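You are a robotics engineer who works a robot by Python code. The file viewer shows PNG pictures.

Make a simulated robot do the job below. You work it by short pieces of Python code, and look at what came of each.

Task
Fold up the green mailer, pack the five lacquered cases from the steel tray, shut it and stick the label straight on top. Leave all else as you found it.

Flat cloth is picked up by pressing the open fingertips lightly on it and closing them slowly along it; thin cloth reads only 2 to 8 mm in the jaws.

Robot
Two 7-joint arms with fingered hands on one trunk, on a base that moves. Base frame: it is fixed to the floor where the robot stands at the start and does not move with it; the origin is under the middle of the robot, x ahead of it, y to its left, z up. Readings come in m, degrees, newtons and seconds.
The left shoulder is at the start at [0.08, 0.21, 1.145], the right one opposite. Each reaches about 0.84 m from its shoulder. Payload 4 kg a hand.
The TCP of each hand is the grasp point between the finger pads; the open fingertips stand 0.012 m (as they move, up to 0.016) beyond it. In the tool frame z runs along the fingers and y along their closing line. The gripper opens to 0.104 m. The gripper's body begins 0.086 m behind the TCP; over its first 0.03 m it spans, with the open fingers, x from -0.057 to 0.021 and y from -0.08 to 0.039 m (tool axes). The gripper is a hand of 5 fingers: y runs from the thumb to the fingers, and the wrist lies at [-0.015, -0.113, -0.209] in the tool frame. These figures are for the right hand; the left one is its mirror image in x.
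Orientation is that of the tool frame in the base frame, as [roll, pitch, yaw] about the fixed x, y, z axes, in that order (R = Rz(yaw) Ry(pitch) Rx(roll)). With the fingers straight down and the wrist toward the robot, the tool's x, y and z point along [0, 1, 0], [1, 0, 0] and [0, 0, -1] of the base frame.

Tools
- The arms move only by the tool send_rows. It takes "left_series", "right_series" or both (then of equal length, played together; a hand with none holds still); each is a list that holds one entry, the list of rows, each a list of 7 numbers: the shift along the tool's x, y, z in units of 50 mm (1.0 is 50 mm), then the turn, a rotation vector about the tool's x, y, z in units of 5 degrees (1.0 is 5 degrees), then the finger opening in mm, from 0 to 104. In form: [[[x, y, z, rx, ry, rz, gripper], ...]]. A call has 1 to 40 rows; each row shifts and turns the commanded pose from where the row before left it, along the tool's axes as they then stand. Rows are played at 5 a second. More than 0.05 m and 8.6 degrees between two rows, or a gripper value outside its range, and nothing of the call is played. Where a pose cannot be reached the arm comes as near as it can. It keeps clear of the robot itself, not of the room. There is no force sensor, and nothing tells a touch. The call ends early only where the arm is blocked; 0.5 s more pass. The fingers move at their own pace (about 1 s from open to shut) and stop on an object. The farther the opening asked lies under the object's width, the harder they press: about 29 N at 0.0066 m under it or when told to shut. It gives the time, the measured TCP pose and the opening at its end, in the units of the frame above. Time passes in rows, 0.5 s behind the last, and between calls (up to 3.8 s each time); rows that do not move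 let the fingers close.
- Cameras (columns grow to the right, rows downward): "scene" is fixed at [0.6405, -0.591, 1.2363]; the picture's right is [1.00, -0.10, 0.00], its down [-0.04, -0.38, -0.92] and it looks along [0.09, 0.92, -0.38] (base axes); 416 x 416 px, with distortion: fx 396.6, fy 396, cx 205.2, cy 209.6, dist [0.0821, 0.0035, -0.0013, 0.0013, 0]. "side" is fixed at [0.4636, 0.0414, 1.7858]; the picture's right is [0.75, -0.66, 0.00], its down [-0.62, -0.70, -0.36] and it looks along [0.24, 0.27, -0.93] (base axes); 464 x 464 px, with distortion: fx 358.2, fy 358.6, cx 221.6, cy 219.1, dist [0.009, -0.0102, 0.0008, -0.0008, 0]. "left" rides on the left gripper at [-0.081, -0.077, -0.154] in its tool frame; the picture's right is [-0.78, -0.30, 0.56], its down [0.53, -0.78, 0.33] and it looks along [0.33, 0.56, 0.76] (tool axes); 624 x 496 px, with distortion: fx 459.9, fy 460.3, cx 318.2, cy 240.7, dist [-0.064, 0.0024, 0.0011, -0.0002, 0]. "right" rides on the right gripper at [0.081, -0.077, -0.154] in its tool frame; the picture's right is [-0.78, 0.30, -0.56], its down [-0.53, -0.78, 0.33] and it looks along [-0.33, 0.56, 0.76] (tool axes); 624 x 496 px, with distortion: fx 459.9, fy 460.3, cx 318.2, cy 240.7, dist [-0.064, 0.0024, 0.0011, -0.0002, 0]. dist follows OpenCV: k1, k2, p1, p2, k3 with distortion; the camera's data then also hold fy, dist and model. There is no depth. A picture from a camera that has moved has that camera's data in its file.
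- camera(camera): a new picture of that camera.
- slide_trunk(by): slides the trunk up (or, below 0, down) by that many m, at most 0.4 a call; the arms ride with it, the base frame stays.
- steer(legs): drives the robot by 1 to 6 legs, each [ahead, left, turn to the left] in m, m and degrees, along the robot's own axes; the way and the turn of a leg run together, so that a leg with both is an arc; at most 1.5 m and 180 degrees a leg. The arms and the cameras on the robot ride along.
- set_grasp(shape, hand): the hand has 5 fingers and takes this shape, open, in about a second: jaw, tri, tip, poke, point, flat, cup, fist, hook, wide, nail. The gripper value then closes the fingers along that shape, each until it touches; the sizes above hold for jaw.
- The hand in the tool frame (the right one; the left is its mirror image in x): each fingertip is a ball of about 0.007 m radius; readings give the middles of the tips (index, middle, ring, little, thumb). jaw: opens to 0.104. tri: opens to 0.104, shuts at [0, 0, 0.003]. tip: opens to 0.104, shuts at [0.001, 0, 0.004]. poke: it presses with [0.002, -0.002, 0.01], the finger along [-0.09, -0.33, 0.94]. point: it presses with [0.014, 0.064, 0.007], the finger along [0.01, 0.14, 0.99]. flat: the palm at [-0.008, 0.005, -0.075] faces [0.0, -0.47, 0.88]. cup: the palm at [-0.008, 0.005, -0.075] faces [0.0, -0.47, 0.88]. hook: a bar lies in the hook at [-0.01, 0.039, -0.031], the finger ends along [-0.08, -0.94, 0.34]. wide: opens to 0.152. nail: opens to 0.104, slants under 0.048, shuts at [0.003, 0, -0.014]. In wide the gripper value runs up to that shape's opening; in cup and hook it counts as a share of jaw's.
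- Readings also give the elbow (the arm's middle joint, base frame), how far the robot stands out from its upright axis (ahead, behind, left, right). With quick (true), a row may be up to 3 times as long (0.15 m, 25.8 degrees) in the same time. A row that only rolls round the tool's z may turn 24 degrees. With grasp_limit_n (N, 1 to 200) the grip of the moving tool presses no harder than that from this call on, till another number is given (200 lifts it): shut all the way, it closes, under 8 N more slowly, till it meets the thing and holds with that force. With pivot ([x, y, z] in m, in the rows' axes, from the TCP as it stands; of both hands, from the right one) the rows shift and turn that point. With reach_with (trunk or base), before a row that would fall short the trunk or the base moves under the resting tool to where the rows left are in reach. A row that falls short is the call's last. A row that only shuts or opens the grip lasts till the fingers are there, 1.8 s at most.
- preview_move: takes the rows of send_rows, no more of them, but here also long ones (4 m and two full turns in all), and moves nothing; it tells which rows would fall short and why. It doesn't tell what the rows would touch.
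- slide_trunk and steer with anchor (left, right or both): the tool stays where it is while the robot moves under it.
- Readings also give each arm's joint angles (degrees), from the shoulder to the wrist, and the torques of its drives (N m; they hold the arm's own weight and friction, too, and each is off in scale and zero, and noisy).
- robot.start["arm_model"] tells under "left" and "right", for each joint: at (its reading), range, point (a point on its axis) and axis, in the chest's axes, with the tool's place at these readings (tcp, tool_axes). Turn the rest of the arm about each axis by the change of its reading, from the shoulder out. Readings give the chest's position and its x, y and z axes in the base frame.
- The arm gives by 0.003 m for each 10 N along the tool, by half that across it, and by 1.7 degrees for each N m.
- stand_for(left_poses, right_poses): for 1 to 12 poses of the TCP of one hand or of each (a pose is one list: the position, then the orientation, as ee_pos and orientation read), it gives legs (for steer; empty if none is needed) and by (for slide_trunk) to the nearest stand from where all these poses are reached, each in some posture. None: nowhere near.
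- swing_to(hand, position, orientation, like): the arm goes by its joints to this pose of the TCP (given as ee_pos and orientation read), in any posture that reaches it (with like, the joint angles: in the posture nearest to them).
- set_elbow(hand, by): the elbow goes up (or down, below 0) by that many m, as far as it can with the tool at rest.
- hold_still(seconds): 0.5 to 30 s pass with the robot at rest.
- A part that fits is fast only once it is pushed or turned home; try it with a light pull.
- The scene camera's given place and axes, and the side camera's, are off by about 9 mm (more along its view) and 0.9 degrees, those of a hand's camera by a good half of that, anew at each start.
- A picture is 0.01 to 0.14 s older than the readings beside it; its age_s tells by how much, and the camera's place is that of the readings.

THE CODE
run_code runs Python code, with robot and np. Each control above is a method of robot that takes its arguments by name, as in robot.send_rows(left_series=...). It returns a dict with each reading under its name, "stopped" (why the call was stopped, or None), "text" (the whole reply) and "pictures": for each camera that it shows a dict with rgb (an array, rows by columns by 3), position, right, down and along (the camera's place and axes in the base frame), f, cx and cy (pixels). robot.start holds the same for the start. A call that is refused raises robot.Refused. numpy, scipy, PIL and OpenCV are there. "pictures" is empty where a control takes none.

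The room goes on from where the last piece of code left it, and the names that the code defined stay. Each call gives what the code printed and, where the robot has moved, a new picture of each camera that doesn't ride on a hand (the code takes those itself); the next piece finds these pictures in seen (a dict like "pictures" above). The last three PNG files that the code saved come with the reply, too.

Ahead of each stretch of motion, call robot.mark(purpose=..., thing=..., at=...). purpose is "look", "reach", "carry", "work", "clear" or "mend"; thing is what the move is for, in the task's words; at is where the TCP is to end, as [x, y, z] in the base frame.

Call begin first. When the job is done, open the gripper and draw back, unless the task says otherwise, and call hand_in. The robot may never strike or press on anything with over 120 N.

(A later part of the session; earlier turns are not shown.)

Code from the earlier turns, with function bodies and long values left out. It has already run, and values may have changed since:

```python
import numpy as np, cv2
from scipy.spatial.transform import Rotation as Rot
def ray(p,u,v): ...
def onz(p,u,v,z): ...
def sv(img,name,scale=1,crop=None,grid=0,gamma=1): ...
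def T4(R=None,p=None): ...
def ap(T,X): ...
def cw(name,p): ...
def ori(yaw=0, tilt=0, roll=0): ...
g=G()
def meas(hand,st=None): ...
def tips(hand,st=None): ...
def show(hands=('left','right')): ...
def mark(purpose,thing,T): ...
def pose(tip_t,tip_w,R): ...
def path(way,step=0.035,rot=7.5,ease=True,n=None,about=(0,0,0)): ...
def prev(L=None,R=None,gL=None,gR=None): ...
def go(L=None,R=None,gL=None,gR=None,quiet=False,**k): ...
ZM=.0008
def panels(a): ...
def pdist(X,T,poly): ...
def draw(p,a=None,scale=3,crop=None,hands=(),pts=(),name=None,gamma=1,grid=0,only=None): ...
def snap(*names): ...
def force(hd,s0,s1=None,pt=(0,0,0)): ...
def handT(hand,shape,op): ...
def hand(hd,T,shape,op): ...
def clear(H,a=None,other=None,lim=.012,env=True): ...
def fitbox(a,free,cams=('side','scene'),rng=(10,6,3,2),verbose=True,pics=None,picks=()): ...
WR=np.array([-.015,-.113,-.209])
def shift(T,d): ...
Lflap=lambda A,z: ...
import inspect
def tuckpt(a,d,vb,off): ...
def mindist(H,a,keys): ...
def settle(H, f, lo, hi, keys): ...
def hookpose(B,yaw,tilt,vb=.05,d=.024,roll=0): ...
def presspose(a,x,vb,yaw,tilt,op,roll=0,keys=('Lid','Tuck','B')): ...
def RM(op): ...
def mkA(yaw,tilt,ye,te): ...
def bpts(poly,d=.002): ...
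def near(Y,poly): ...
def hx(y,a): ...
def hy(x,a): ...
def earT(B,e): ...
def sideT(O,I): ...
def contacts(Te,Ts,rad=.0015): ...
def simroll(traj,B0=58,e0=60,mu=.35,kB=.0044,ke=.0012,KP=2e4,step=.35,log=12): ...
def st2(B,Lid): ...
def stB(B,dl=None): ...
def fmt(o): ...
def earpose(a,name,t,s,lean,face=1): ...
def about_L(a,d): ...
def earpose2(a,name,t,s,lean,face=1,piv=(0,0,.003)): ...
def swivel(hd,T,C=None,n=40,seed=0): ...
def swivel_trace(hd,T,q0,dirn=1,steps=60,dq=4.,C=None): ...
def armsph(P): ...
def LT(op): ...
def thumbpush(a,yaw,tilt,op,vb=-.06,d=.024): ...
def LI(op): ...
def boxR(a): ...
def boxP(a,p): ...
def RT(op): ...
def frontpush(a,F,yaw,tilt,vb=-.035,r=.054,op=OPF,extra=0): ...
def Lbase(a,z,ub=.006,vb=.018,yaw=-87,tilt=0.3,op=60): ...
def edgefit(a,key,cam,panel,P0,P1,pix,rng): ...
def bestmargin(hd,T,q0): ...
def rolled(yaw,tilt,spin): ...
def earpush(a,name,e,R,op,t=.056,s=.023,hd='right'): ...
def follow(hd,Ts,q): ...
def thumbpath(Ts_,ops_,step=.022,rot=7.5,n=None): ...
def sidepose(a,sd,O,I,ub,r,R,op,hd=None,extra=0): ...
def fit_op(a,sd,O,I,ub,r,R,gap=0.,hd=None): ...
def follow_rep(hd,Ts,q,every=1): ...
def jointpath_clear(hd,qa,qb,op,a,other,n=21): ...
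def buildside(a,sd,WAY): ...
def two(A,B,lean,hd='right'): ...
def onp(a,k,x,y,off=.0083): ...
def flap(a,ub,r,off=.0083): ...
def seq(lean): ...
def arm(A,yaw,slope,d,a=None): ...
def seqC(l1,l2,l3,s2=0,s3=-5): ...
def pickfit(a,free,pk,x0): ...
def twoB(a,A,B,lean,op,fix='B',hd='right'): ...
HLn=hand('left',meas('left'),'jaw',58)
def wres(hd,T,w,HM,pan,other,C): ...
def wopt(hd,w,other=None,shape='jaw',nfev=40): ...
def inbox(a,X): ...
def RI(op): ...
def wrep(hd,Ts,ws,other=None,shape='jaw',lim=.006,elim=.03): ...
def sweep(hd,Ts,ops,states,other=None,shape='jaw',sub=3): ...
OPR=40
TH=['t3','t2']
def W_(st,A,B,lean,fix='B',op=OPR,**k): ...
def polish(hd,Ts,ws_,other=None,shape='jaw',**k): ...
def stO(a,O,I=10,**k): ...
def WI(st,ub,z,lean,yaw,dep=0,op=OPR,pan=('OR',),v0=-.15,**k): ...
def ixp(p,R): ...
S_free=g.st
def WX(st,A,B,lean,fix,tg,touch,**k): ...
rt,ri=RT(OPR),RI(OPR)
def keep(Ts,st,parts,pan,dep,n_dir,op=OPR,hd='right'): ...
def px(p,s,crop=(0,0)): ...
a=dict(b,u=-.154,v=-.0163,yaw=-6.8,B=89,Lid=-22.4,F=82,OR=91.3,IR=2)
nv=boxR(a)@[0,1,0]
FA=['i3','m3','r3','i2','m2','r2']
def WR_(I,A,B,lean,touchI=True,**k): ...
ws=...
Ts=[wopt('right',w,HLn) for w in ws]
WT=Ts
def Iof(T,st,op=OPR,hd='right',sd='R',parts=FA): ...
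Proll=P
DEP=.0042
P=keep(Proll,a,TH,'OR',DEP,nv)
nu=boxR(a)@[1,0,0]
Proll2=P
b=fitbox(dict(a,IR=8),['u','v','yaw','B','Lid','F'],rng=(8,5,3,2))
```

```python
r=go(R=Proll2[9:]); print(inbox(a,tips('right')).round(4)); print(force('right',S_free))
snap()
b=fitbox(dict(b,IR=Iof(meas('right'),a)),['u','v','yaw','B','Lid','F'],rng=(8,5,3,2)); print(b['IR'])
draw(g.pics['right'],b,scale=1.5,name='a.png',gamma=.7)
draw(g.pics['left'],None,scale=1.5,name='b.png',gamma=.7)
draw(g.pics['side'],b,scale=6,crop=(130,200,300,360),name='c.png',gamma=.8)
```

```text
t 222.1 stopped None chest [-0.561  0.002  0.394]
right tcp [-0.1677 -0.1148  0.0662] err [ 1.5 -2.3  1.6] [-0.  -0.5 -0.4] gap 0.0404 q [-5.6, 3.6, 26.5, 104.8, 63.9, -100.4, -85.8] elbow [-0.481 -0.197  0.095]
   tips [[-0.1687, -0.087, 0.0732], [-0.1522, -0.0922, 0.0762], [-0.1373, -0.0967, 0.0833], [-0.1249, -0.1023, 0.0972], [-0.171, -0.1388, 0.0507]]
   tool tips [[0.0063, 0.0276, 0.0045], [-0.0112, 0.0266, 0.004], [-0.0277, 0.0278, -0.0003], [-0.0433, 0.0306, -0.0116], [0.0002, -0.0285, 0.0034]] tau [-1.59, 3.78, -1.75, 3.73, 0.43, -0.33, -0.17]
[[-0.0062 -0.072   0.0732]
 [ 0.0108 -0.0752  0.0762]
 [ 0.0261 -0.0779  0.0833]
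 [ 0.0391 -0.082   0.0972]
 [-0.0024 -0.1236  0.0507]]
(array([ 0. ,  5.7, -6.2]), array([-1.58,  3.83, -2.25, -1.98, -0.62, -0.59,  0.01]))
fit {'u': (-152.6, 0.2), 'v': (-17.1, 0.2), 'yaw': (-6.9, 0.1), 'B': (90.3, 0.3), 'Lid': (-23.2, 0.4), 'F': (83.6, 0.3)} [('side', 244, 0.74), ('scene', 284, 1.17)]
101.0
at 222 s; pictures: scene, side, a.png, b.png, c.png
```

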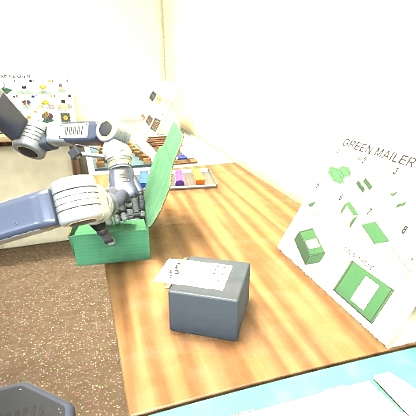

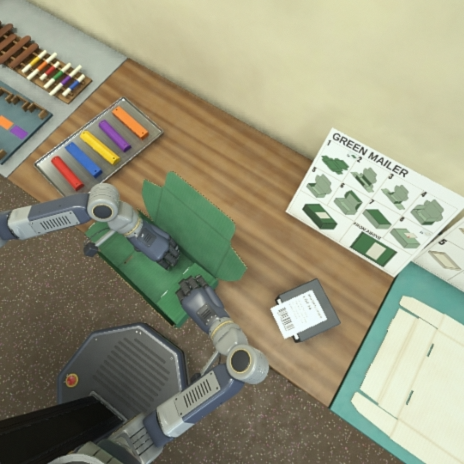

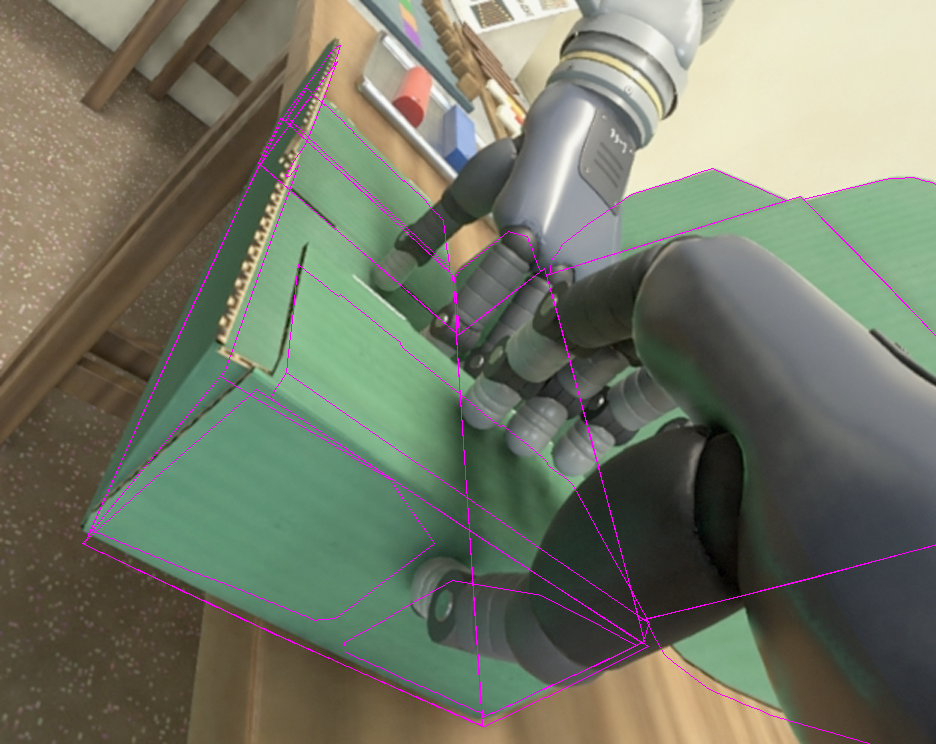

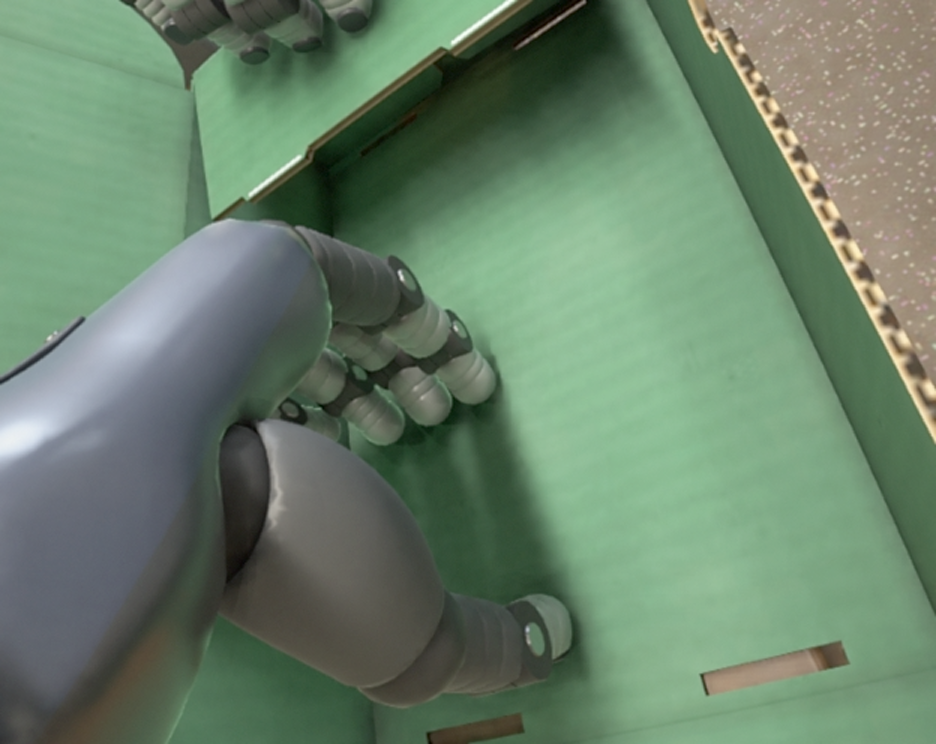

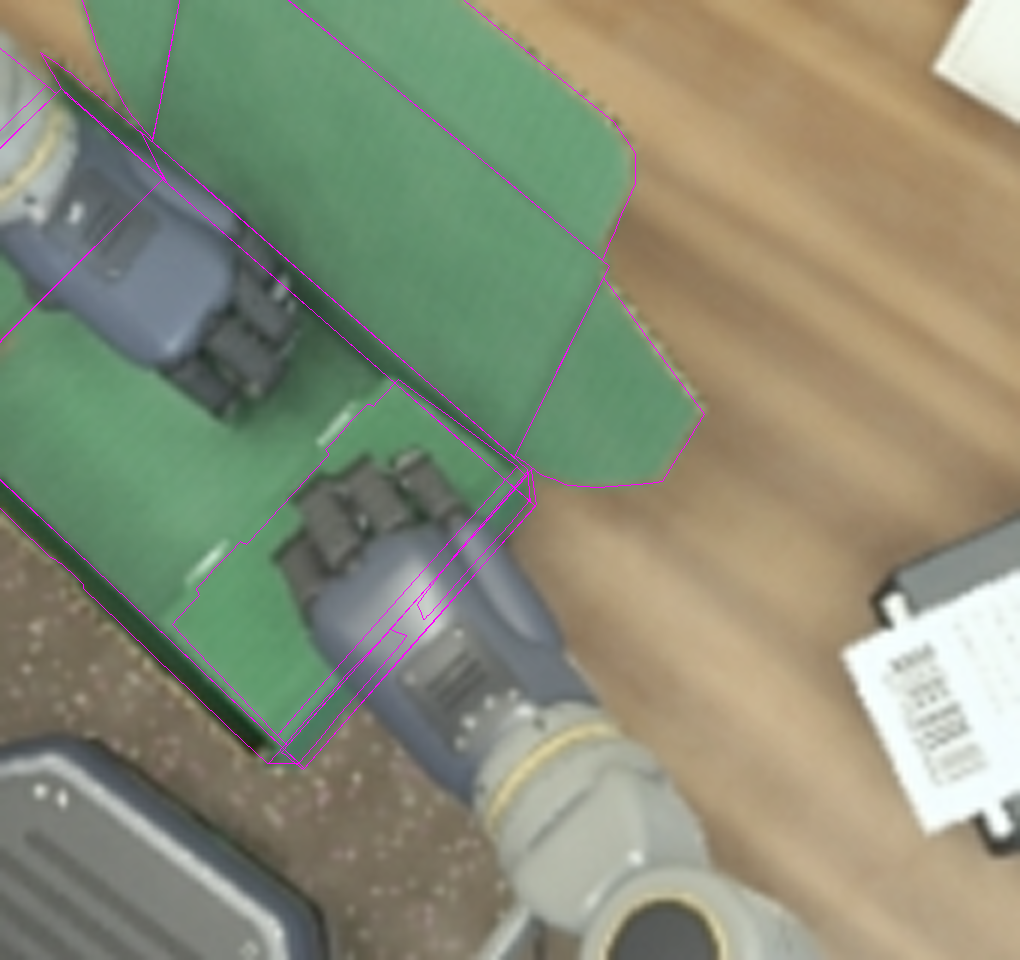

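```python
a=dict(a,u=-.1533,v=-.016,yaw=-6.85,F=84,B=89.5,IR=101); A26=dict(a)
P1=path([g.cmd['right'],WT[7],WT[8]],step=.009,about=ri)
P1=[keep([T],a,TH,'OR',d,nv)[0] for T,d in zip(P1,np.linspace(.0035,.002,len(P1)))]
Rend=boxR(a)@ori(90,6,0); Rend=Rot.from_rotvec(boxR(a)@[0,1,0]*np.radians(-12)).as_matrix()@Rend
print(Rend[:,2],WT[8][:3,2])
Tend=pose(RT(8),boxP(a,[-.006,-.1252,.029]),Rend)
Ts2,ops2=thumbpath([P1[-1],Tend],[40,8],n=6)
ops2=[35,30,24,18,13,8]
Ts2=[T@T4(None,RT(o0)-RT(o1)) for T,o0,o1 in zip(Ts2,thumbpath([P1[-1],Tend],[40,8],n=6)[1],ops2)]
for T,o in zip(P1+Ts2,[40]*len(P1)+ops2):
    I_=Iof(T,a,o); print(o,(inbox(a,ap(T,RT(o)))*1e3).round(1),(inbox(a,ap(T,RI(o)))*1e3).round(1),I_,clear(hand('right',T,'jaw',o),dict(a,IR=I_),HLn,lim=.006,env=False))
r=prev(R=P1+Ts2)
```

```text
[ 0.2177639   0.07912044 -0.97278921] [ 0.26106776  0.14876364 -0.95378876]
40 [  -4.6 -122.1   48. ] [ -8.8 -71.   68.8] 107.0 {'eFR': ('t3', -0.0), 'eBR': ('t3', 3.6), 'OR': ('t3', -3.5), 'IR': ('i3', -0.1)}
40 [  -4.6 -122.5   44.1] [ -9.4 -70.6  62.7] 114.0 {'eFR': ('t3', 0.1), 'eBR': ('t3', 3.8), 'OR': ('t3', -3.2), 'IR': ('i3', -0.5)}
40 [  -4.6 -123.    39.4] [-10.1 -70.2  55.1] 122.0 {'eFR': ('t3', 0.2), 'eBR': ('t3', 4.0), 'OR': ('t3', -2.9), 'IR': ('i3', -0.7)}
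40 [  -4.5 -123.3   35.9] [-10.8 -69.6  47.6] 129.0 {'eFR': ('t3', 0.4), 'eBR': ('t3', 4.2), 'OR': ('t3', -2.6), 'IR': ('i3', -0.7)}
40 [  -4.5 -123.7   33.3] [-11.3 -69.5  41.9] 134.0 {'eFR': ('t3', 0.6), 'eBR': ('t3', 4.4), 'OR': ('t3', -2.3), 'IR': ('i3', -0.3)}
40 [  -4.5 -124.    31.9] [-11.6 -69.6  38.9] 136.0 {'eFR': ('t3', 0.9), 'eBR': ('t3', 4.5), 'OR': ('t3', -2.0), 'IR': ('i3', -0.7)}
35 [  -4.6 -124.1   31.7] [-11.5 -74.6  37.4] 141.0 {'eFR': ('t3', 1.0), 'eBR': ('t3', 4.7), 'OR': ('t3', -1.8), 'IR': ('i3', -0.9)}
30 [  -4.9 -124.4   31.1] [-11.6 -79.6  35.4] 148.0 {'eFR': ('t3', 1.1), 'eBR': ('t3', 5.1), 'OR': ('t3', -1.6), 'IR': ('i3', -0.2)}
24 [  -5.2 -124.6   30.5] [-11.8 -85.8  33.2] 156.0 {'eFR': ('t3', 1.3), 'eBR': ('t3', 5.6), 'OR': ('t3', -1.3), 'IR': ('i3', -0.2)}
18 [  -5.6 -124.9   29.8] [-11.9 -92.   31.1] 164.0 {'eFR': ('t3', 1.6), 'OR': ('t3', -1.0), 'IR': ('i3', -0.4)}
13 [  -5.9 -125.1   29.3] [-12.1 -97.1  29.7] 171.0 {'eFR': ('t3', 1.8), 'OR': ('t3', -0.7), 'IR': ('i3', -0.5)}
8 [  -6.  -125.2   29. ] [ -12.1 -102.2   28.7] 178.0 {'eFR': ('t3', 1.9), 'eBR': ('m3', 5.1), 'OR': ('t3', -0.5), 'MR': ('l2', 4.6), 'IR': ('i3', -0.5)}
preview: every row is in reach
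right fingertips at the last pose, as now bent (base frame): [[0.495, 0.211, 0.851], [0.512, 0.212, 0.855], [0.527, 0.215, 0.862], [0.539, 0.217, 0.877], [0.508, 0.157, 0.848]]
at 222 s; pictures: scene, side
```

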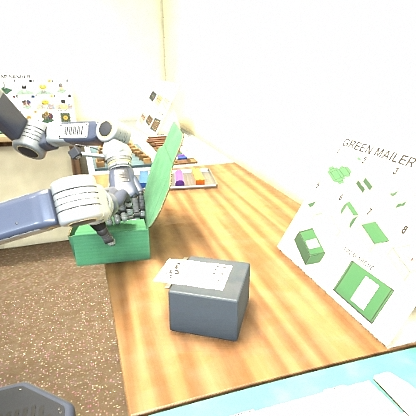

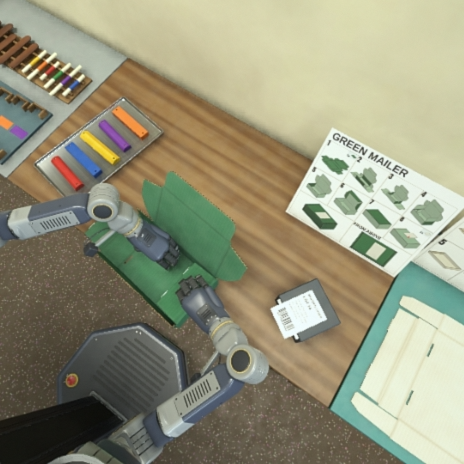

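```python
mark('work','green mailer: right inner wall down, tabs into their slots',Ts2[-1])
r=go(R=P1+Ts2+[Ts2[-1]]*2,gR=[40]*len(P1)+ops2+[0,0],grasp_limit_n=14); print(inbox(a,tips('right')).round(4)); print(force('right',S_free)); show(('left',))
snap()
b=fitbox(dict(a,IR=175),['u','v','yaw','B','Lid','F'],rng=(5,3,2))
draw(g.pics['right'],None,scale=1.5,name='a.png',gamma=.7)
draw(g.pics['left'],None,scale=3.5,crop=(100,0,420,180),name='b.png',gamma=.55)
draw(g.pics['side'],b,scale=6,crop=(130,200,300,360),name='c.png',gamma=.8)
```

```text
t 225.3 stopped None chest [-0.562  0.004  0.393]
right tcp [-0.1723 -0.1259  0.0339] err [1.3 2.1 1.1] [-0.  -0.1  0.3] gap 0.0221 q [-9.5, 5.1, 21.1, 108.4, 43.3, -101.8, -86.3] elbow [-0.476 -0.2    0.092]
   tips [[-0.176, -0.1058, 0.0307], [-0.1593, -0.1091, 0.0349], [-0.1431, -0.1123, 0.0409], [-0.1321, -0.1145, 0.0561], [-0.1717, -0.1397, 0.0314]]
   tool tips [[0.0065, 0.0192, 0.0039], [-0.0109, 0.0179, 0.0032], [-0.0283, 0.0168, 0.0007], [-0.0424, 0.0172, -0.0119], [-0.0016, -0.0139, 0.0015]] tau [2.0, 4.97, 0.86, 3.75, -0.72, -0.04, -0.22]
[[-0.0118 -0.0919  0.0307]
 [ 0.0051 -0.0931  0.0349]
 [ 0.0216 -0.0944  0.0409]
 [ 0.0328 -0.0953  0.0561]
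 [-0.0035 -0.125   0.0314]]
(array([-0.1, -5.2, -3.8]), array([ 2.01,  5.02,  0.36, -1.96, -1.77, -0.3 , -0.04]))
t 225.3 stopped None chest [-0.562  0.004  0.393]
left tcp [-0.1322  0.0365  0.0138] err [ 0.5 -2.3 14. ] [ 0.4 -0.3  0. ] gap 0.0587 q [39.9, 44.7, -80.2, 88.6, 71.1, -70.2, -49.2] elbow [-0.333  0.361  0.178]
   tips [[-0.1364, 0.0018, 0.0107], [-0.1193, -0.0002, 0.0111], [-0.1037, 0.0006, 0.0142], [-0.0887, -0.002, 0.026], [-0.1333, 0.0738, 0.0116]]
   tool tips [[-0.0055, 0.0345, 0.003], [0.0115, 0.0371, 0.0027], [0.0272, 0.0369, -0.0003], [0.0421, 0.04, -0.012], [0.0002, -0.0373, 0.0023]] tau [0.09, 3.25, -3.45, -2.89, -1.78, -1.15, -0.31]
fit {'u': (-156.0, 0.3), 'v': (-16.6, 0.2), 'yaw': (-6.9, 0.1), 'B': (81.4, 0.3), 'Lid': (-20.0, 0.4), 'F': (87.3, 0.3)} [('side', 279, 0.66), ('scene', 266, 0.97)]
at 225 s; pictures: scene, side, a.png, b.png, c.png
```

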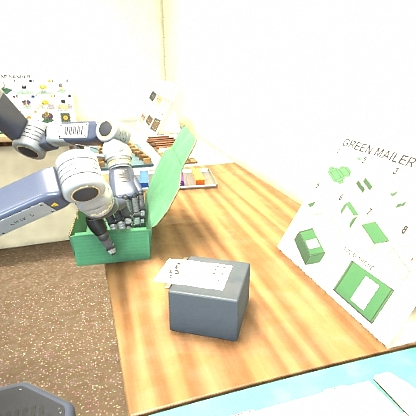

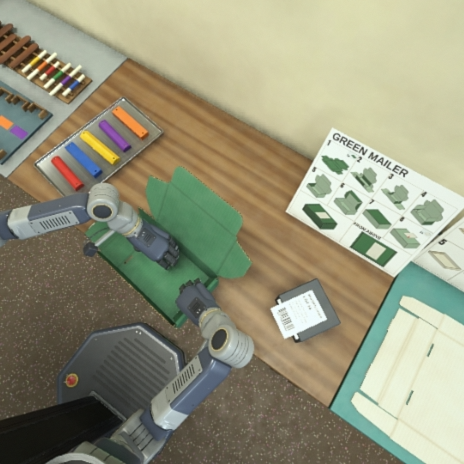

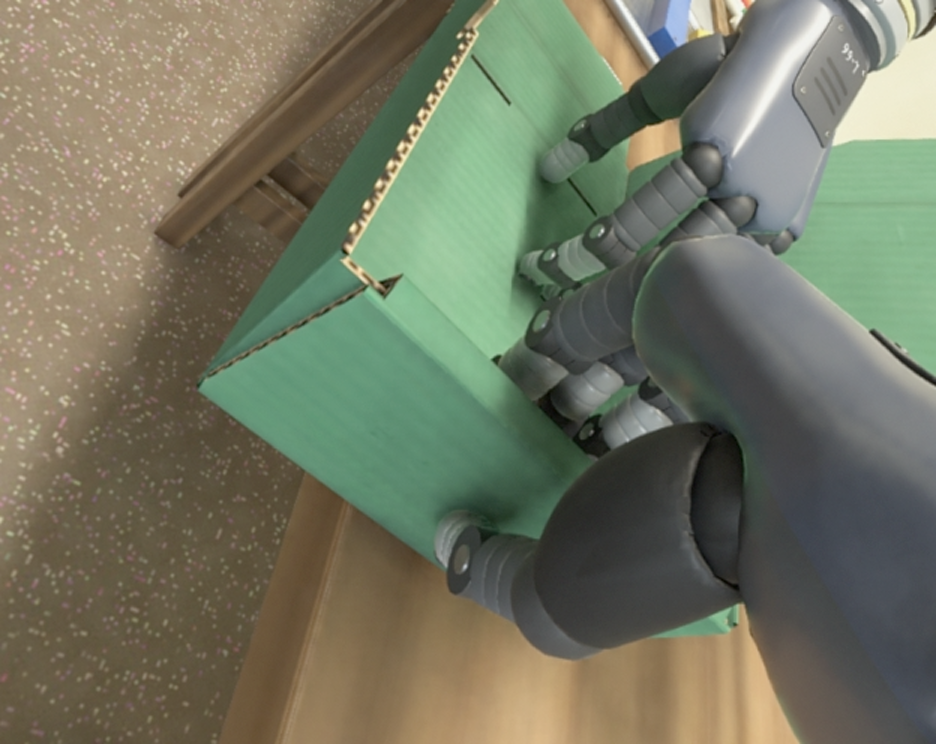

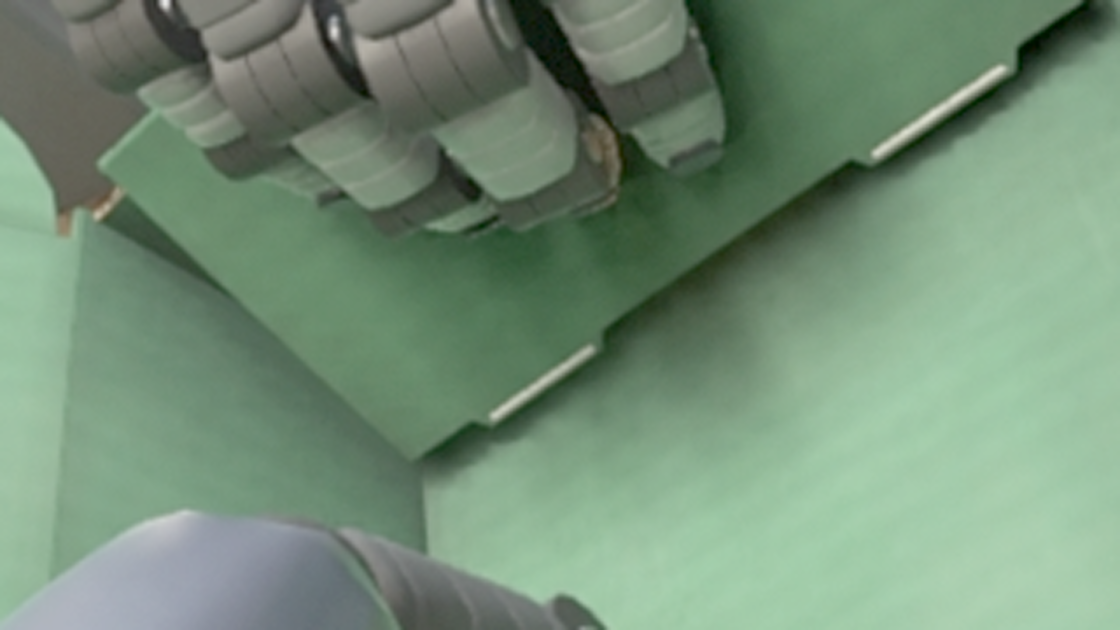

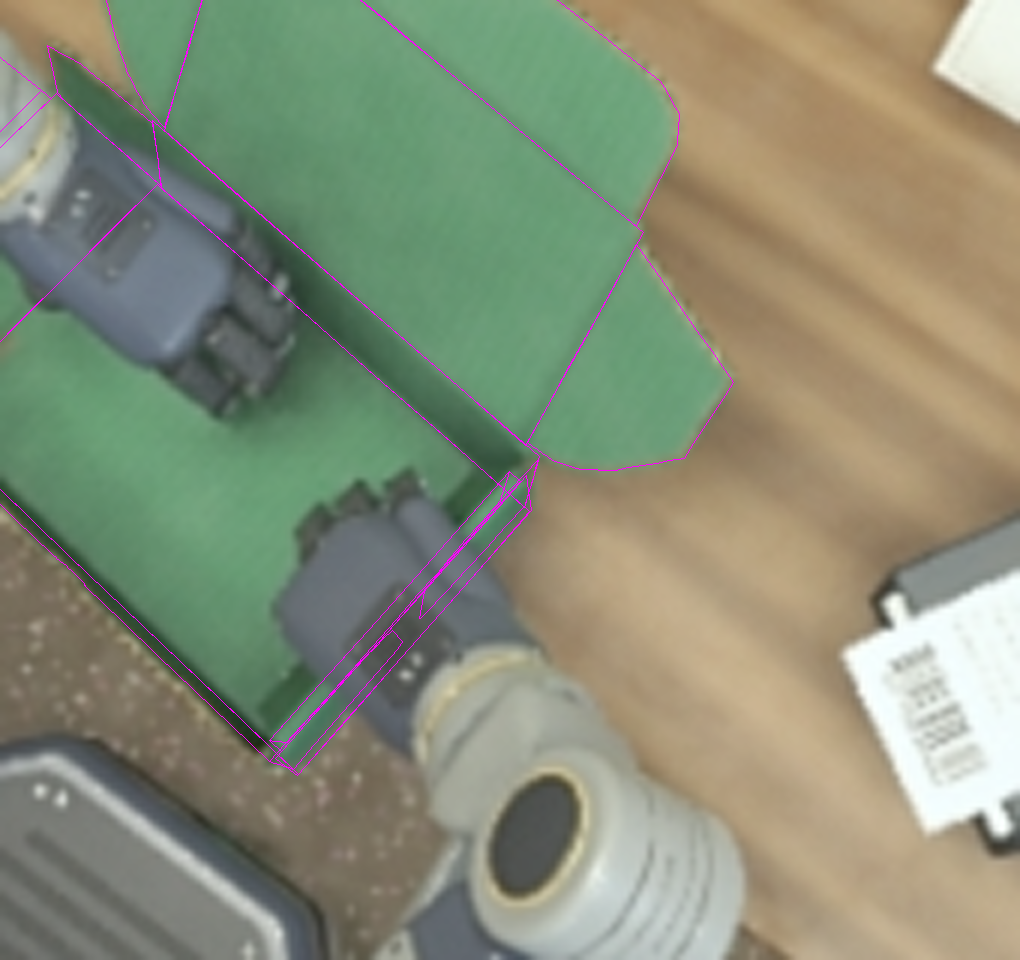

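```python
T=shift(g.cmd['right'],nv*.001)
r=go(R=[T]*5,gR=0,grasp_limit_n=200); print(inbox(a,tips('right')).round(4)); print(force('right',S_free)); print(r['text'][-300:])
snap()
b=fitbox(dict(b,IR=178),['u','v','yaw','B','Lid','F'],rng=(5,3,2))
draw(g.pics['right'],None,scale=3,crop=(100,100,440,400),name='a.png',gamma=.7)
draw(g.pics['left'],None,scale=3.5,crop=(100,0,420,180),name='b.png',gamma=.55)
draw(g.pics['side'],None,scale=8,crop=(160,250,260,350),name='c.png',gamma=.8)
```

```text
t 226.4 stopped None chest [-0.562  0.003  0.393]
right tcp [-0.172  -0.1266  0.0335] err [1.4 0.3 0.7] [-0.2 -0.2  0.1] gap 0.0195 q [-9.6, 5.0, 21.0, 108.5, 43.1, -101.6, -86.3] elbow [-0.476 -0.2    0.092]
   tips [[-0.1757, -0.1083, 0.0293], [-0.1595, -0.1109, 0.0353], [-0.1448, -0.1143, 0.0403], [-0.1312, -0.1171, 0.0553], [-0.1731, -0.1386, 0.031]]
   tool tips [[0.0066, 0.0174, 0.0047], [-0.0107, 0.0169, 0.0022], [-0.0265, 0.0155, 0.0003], [-0.0432, 0.0155, -0.0115], [0.0002, -0.0122, 0.0013]] tau [0.8, 4.17, -0.34, 4.63, 0.26, -0.4, -0.03]
[[-0.0113 -0.0943  0.0293]
 [ 0.0051 -0.095   0.0353]
 [ 0.0202 -0.0966  0.0403]
 [ 0.034  -0.0977  0.0553]
 [-0.005  -0.1241  0.031 ]]
(array([-2.2, -1.8, -1.2]), array([ 0.81,  4.22, -0.84, -1.08, -0.79, -0.66,  0.15]))
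turn about the tool's z of: [160.0, -20.0]
trunk travel left (down, up): [-0.59, 0.25]
robot x, y, heading: [0.0979, 0.2265, 13.1]
stands out: [0.491, 0.27, 0.436, 0.311]
chest position: [0.096, 0.224, 1.2141]
chest axes: [[0.9748, 0.2229, 0.0002], [-0.2229, 0.9748, -0.0003], [-0.0003, 0.0002, 1.0]]
fit {'u': (-158.9, 0.2), 'v': (-16.2, 0.2), 'yaw': (-6.9, 0.0), 'B': (78.9, 0.3), 'Lid': (-17.5, 0.4), 'F': (90.1, 0.2)} [('side', 366, 0.59), ('scene', 256, 1.04)]
at 226 s; pictures: scene, side, a.png, b.png, c.png
```

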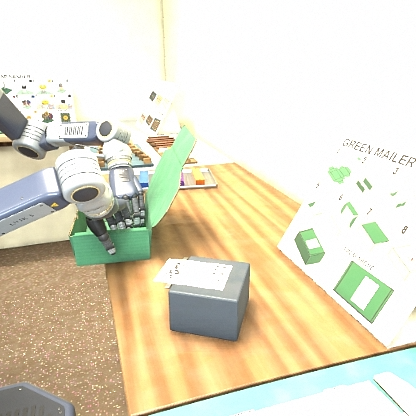

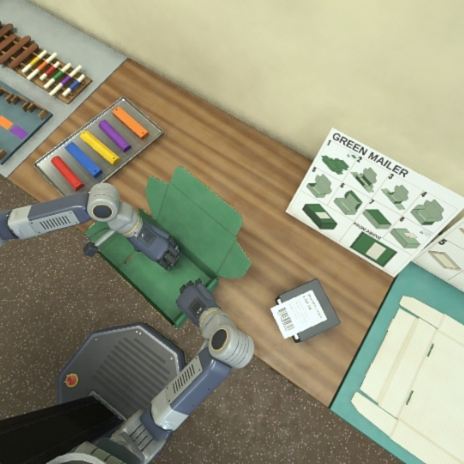

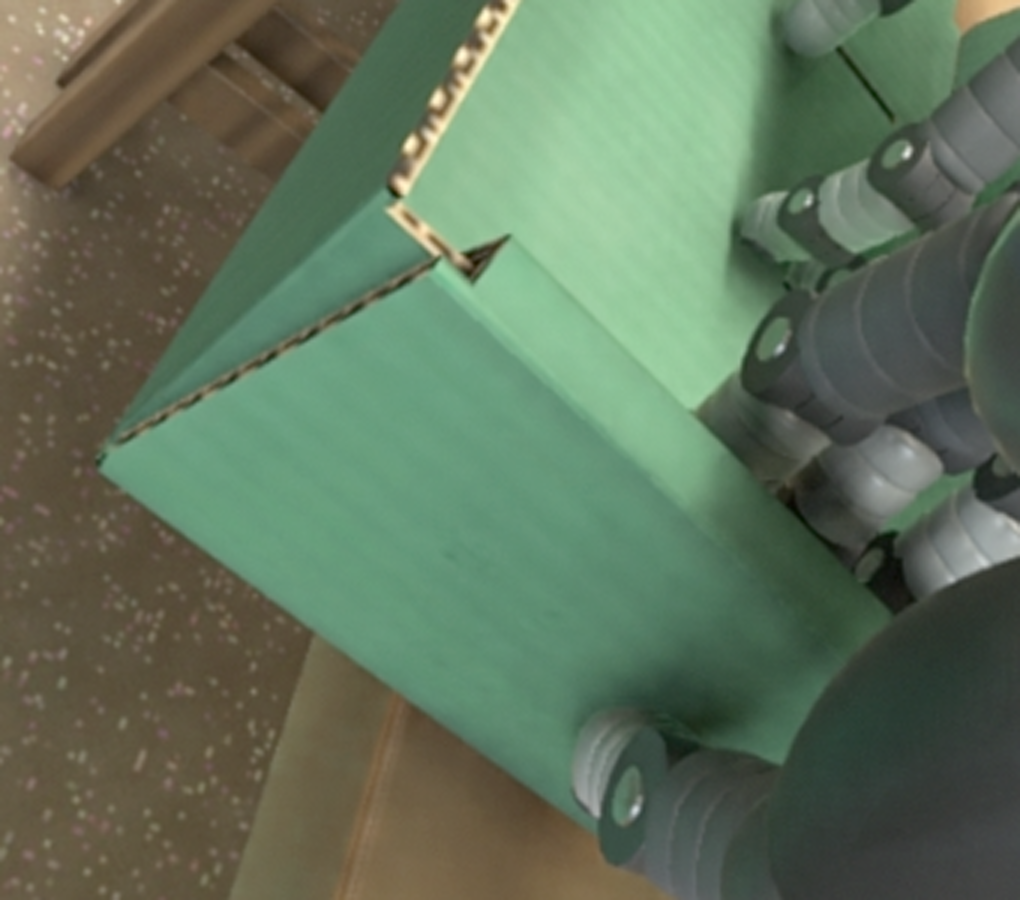

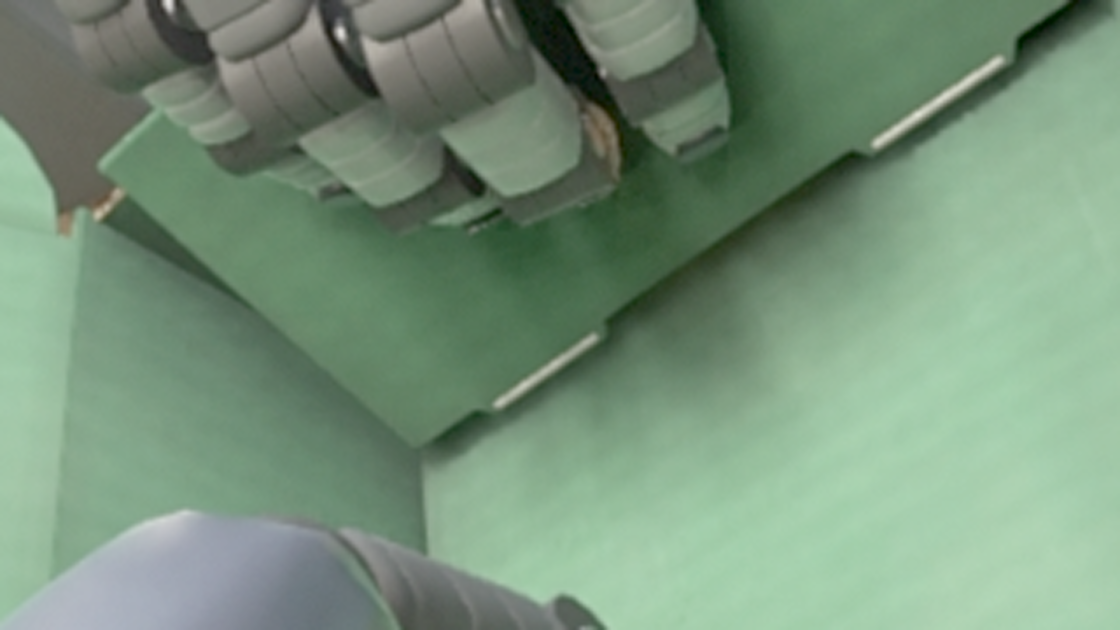

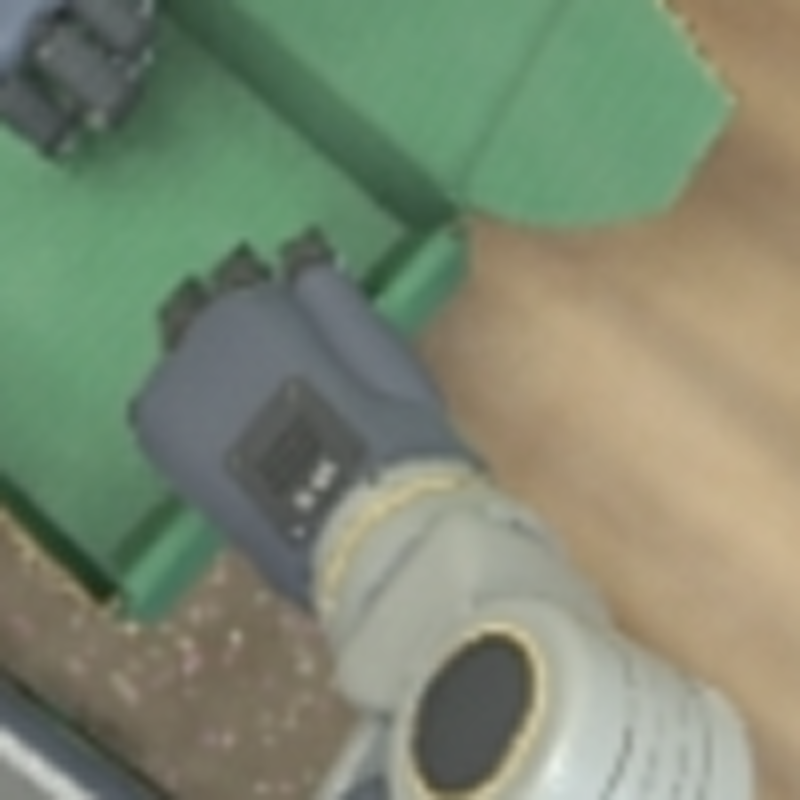

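```python
cL=(100,0); cR=(100,100)
pk=[('left','IR',(.0687,-.261),px((415,446),3.5,cL)),('left','IR',(.052,-.264),px((490,413),3.5,cL)),('left','IR',(.026,-.264),px((605,335),3.5,cL)),('left','IR',(-.026,-.264),px((868,156),3.5,cL)),('left','IR',(-.052,-.264),px((1015,60),3.5,cL)),('left','IR',(.072,-.194),px((100,168),3.5,cL)),
    ('left','B',(.144,-.115),px((82,210),3.5,cL)),
    ('right','OR',(-.0755,-.1875),px((440,258),3,cR)),('right','MR',(-.072,-.194),px((510,236),3,cR)),('right','MR',(-.072,-.1875),px((476,282),3,cR)),('right','OR',(-.0755,-.118),px((103,462),3,cR)),('right','F',(-.143,-.115),px((395,195),3,cR))]
b0=dict(a,MR=0)
b=pickfit(b0,['u','v','F','B','OR','IR','MR'],pk,[a['u'],a['v'],85,82,92,165,0]); print(b['u'],b['v'])
pn=panels(b); print('tab',inbox(b,ap(pn['IR'][0],[.04,-.264,ZM])).round(4),'crease2',inbox(b,ap(pn['IR'][0],[.04,-.194,ZM])).round(4),'crease1',inbox(b,ap(pn['OR'][0],[.04,-.1875,ZM])).round(4))
draw(g.pics['right'],b,scale=3,crop=(100,100,440,400),name='a.png',gamma=.7)
draw(g.pics['left'],b,scale=3.5,crop=(100,0,420,180),name='b.png',gamma=.55)
draw(g.pics['scene'],None,scale=10,crop=(60,195,170,275),name='c.png',gamma=1.3)
```

```text
{'u': np.float64(-0.2), 'v': np.float64(-0.0), 'F': np.float64(83.7), 'B': np.float64(84.9), 'OR': np.float64(90.0), 'IR': np.float64(163.0), 'MR': np.float64(-47.6)} [-0.1  0.4  0.4  0.1  0.4 -0.1  0.1 -0.1  0.  -0.4 -0.1  0.   1.   0.8
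  0.4  0.1  0.7  0.2 -0.5  0.1 -0.4 -0.2 -0.2  0.2]
-0.15595650513315248 -0.013354460673978448
tab [ 0.04   -0.0939  0.0088] crease2 [ 0.04   -0.1144  0.0757] crease1 [ 0.04   -0.118   0.0703]
at 226 s; pictures: a.png, b.png, c.png
```

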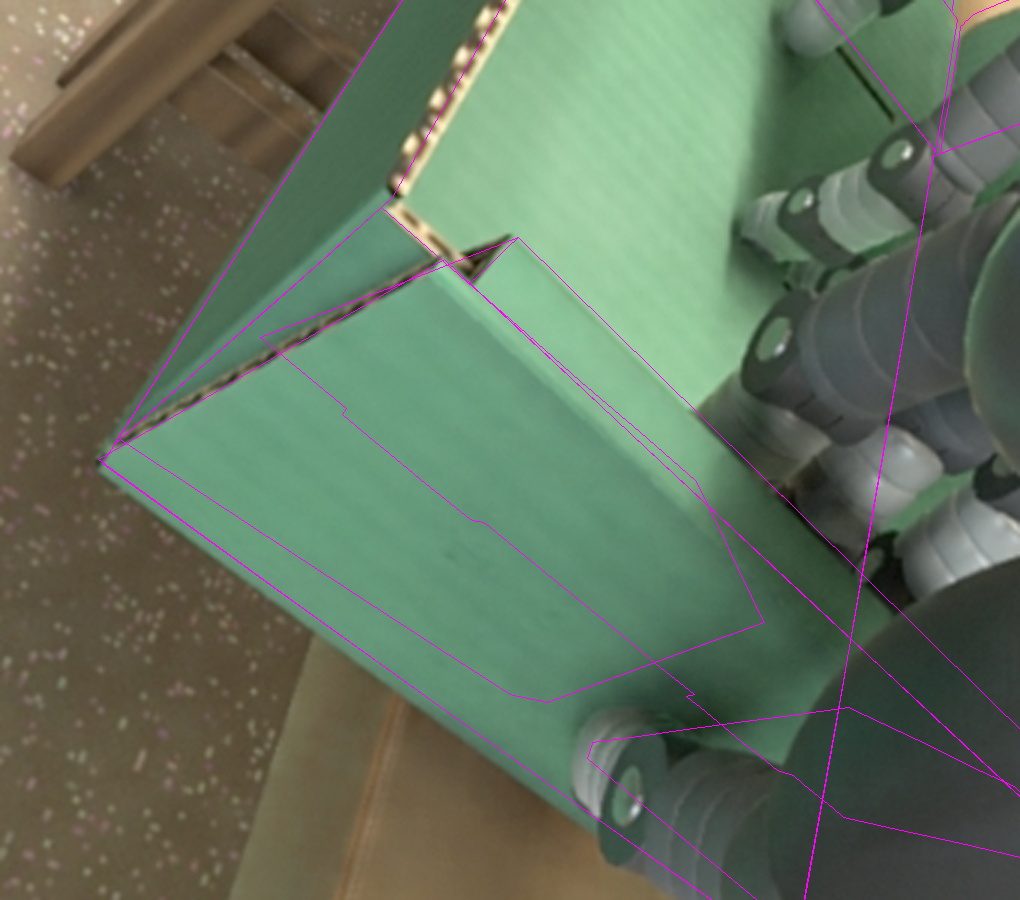

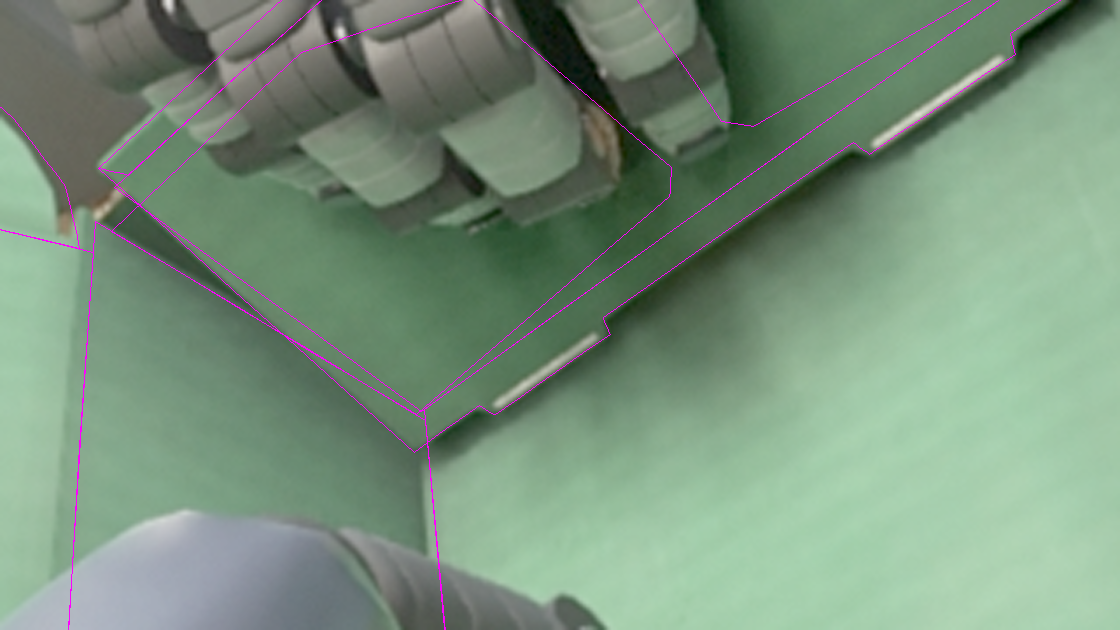

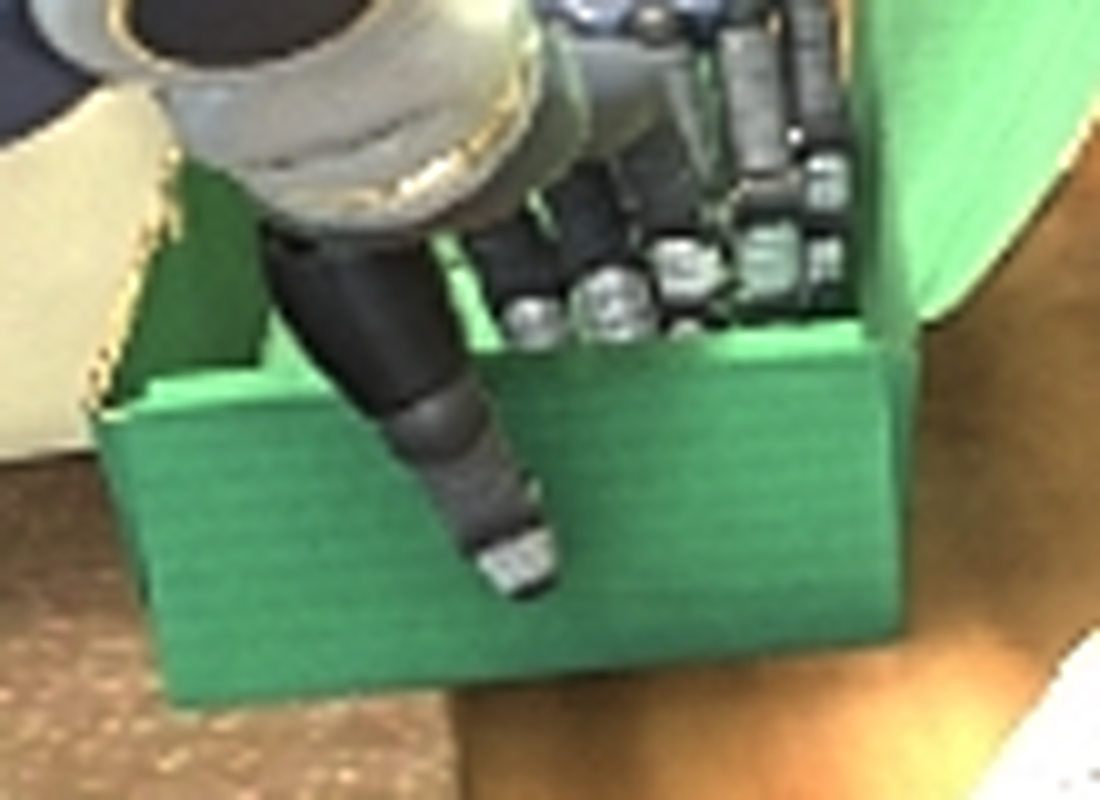

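```python
A27=dict(b)
for i,(n,p,l) in enumerate(g.hist[-16:]): print(i-16,n,l.get('time'))
pr=[cw(n,p) for n,p,l in g.hist if n=='right'][-3:]
pl=[cw(n,p) for n,p,l in g.hist if n=='left'][-3:]
sv(pr[0]['rgb'],'a.png',scale=10,crop=(130,190,230,280),gamma=.8)
sv(pr[1]['rgb'],'b.png',scale=12,crop=(210,150,290,220),gamma=.8)
sv(pr[2]['rgb'],'c.png',scale=12,crop=(210,150,290,220),gamma=.8)
```

```text
-16 side 219.3
-15 scene 219.3
-14 left 219.3
-13 right 219.3
-12 side 222.1
-11 scene 222.1
-10 left 222.1
-9 right 222.1
-8 side 225.3
-7 scene 225.3
-6 left 225.3
-5 right 225.3
-4 side 226.4
-3 scene 226.4
-2 left 226.4
-1 right 226.4
at 226 s; pictures: a.png, b.png, c.png
```

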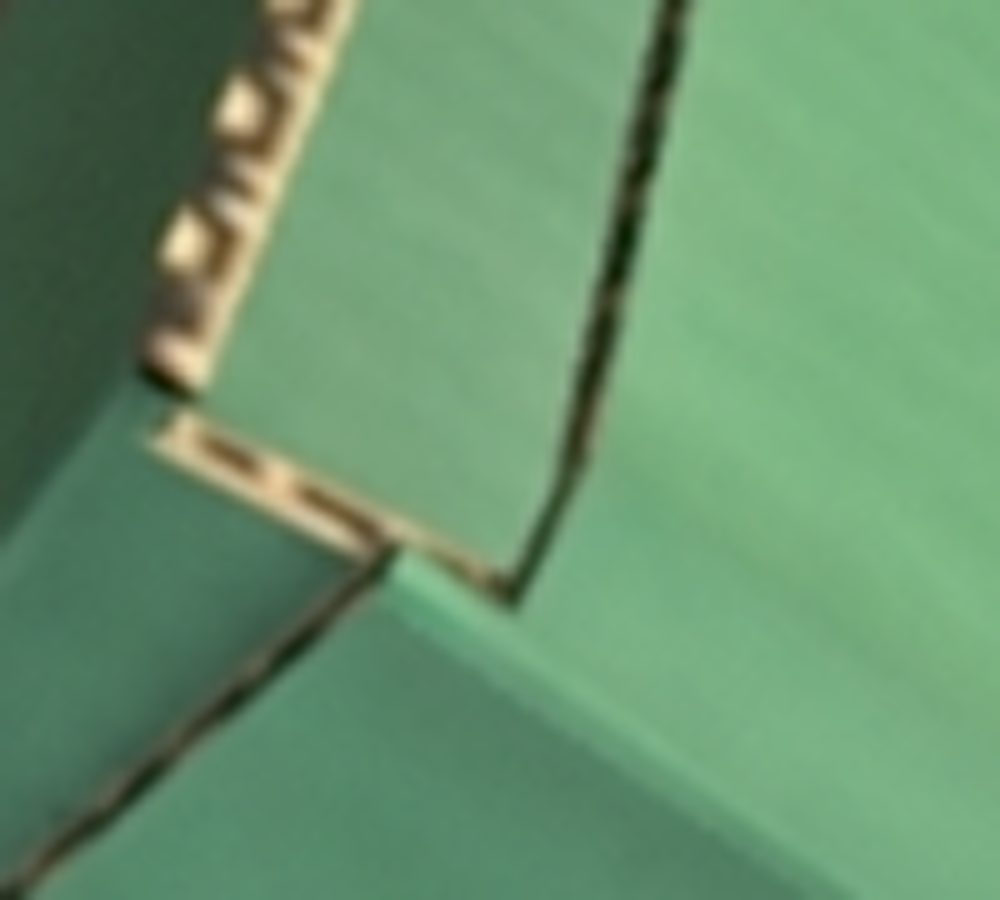

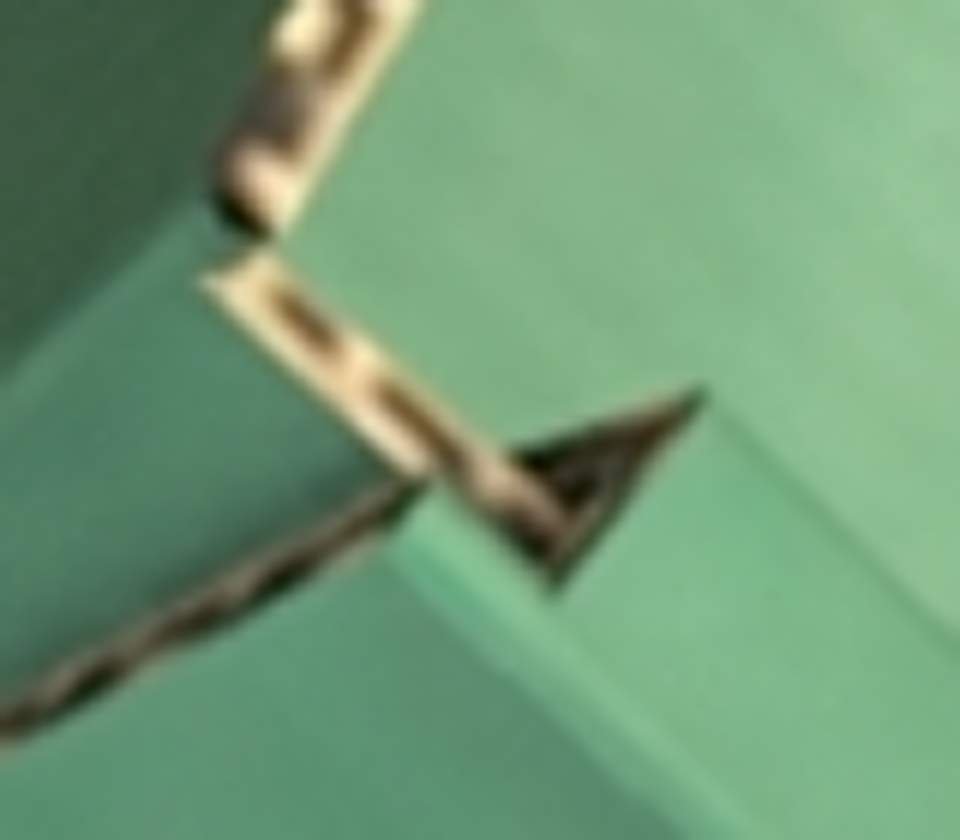

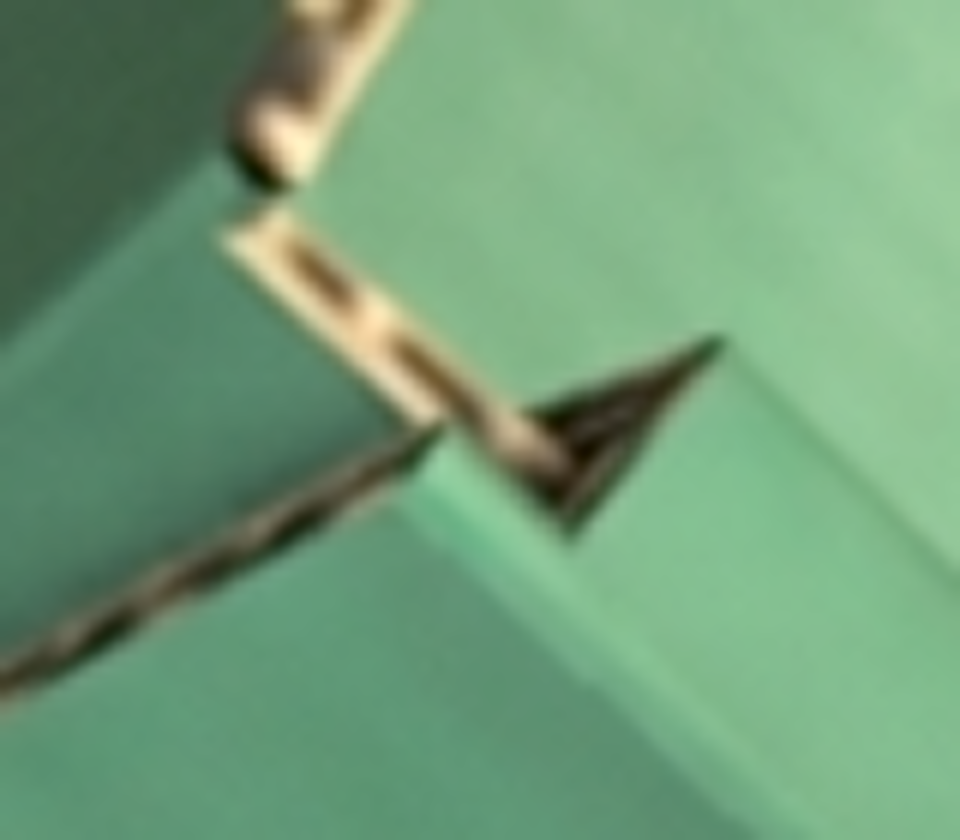

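```python
import inspect; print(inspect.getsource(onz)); 
def ray(p,uv):
    X=np.array(onz(p,uv,0.)); d=X-p['position']; return p['position'],d/np.linalg.norm(d)
def onu(p,uv,a,ub):
    o,d=ray(p,uv); o2=inbox(a,o); d2=boxR(a).T@d; return o2+d2*(ub-o2[0])/d2[0]
aa=dict(A27,u=-.1545,v=-.015)
for p,pts,s,c in ((pr[0],[(515,605),(590,455),(690,0)],10,(130,190)),(pr[1],[(555,598),(710,385),(510,455)],12,(210,150)),(pr[2],[(572,543),(728,338),(530,408)],12,(210,150))):
    Q=np.array([onu(p,px(q,s,c),aa,-.072) for q in pts]); d1=Q[1]-Q[0]; d2=Q[2]-Q[1]
    print(inbox(aa,p['position']).round(3),(Q[:,1:]*1e3).round(1).tolist(),'len',round(np.linalg.norm(d1)*1e3,1),'bridge from vertical',round(np.degrees(np.arctan2(d1[1],d1[2]))),'inner',round(np.degrees(np.arctan2(d2[1],d2[2]))))
sv(pl[0]['rgb'],'a.png',scale=7,crop=(100,0,240,130),gamma=.55)
sv(pl[2]['rgb'],'b.png',scale=12,crop=(105,25,185,95),gamma=.55)
```

```text
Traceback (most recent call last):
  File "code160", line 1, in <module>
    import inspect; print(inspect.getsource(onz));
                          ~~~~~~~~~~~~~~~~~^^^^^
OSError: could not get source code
at 226 s; pictures: none, as the robot has not moved
```

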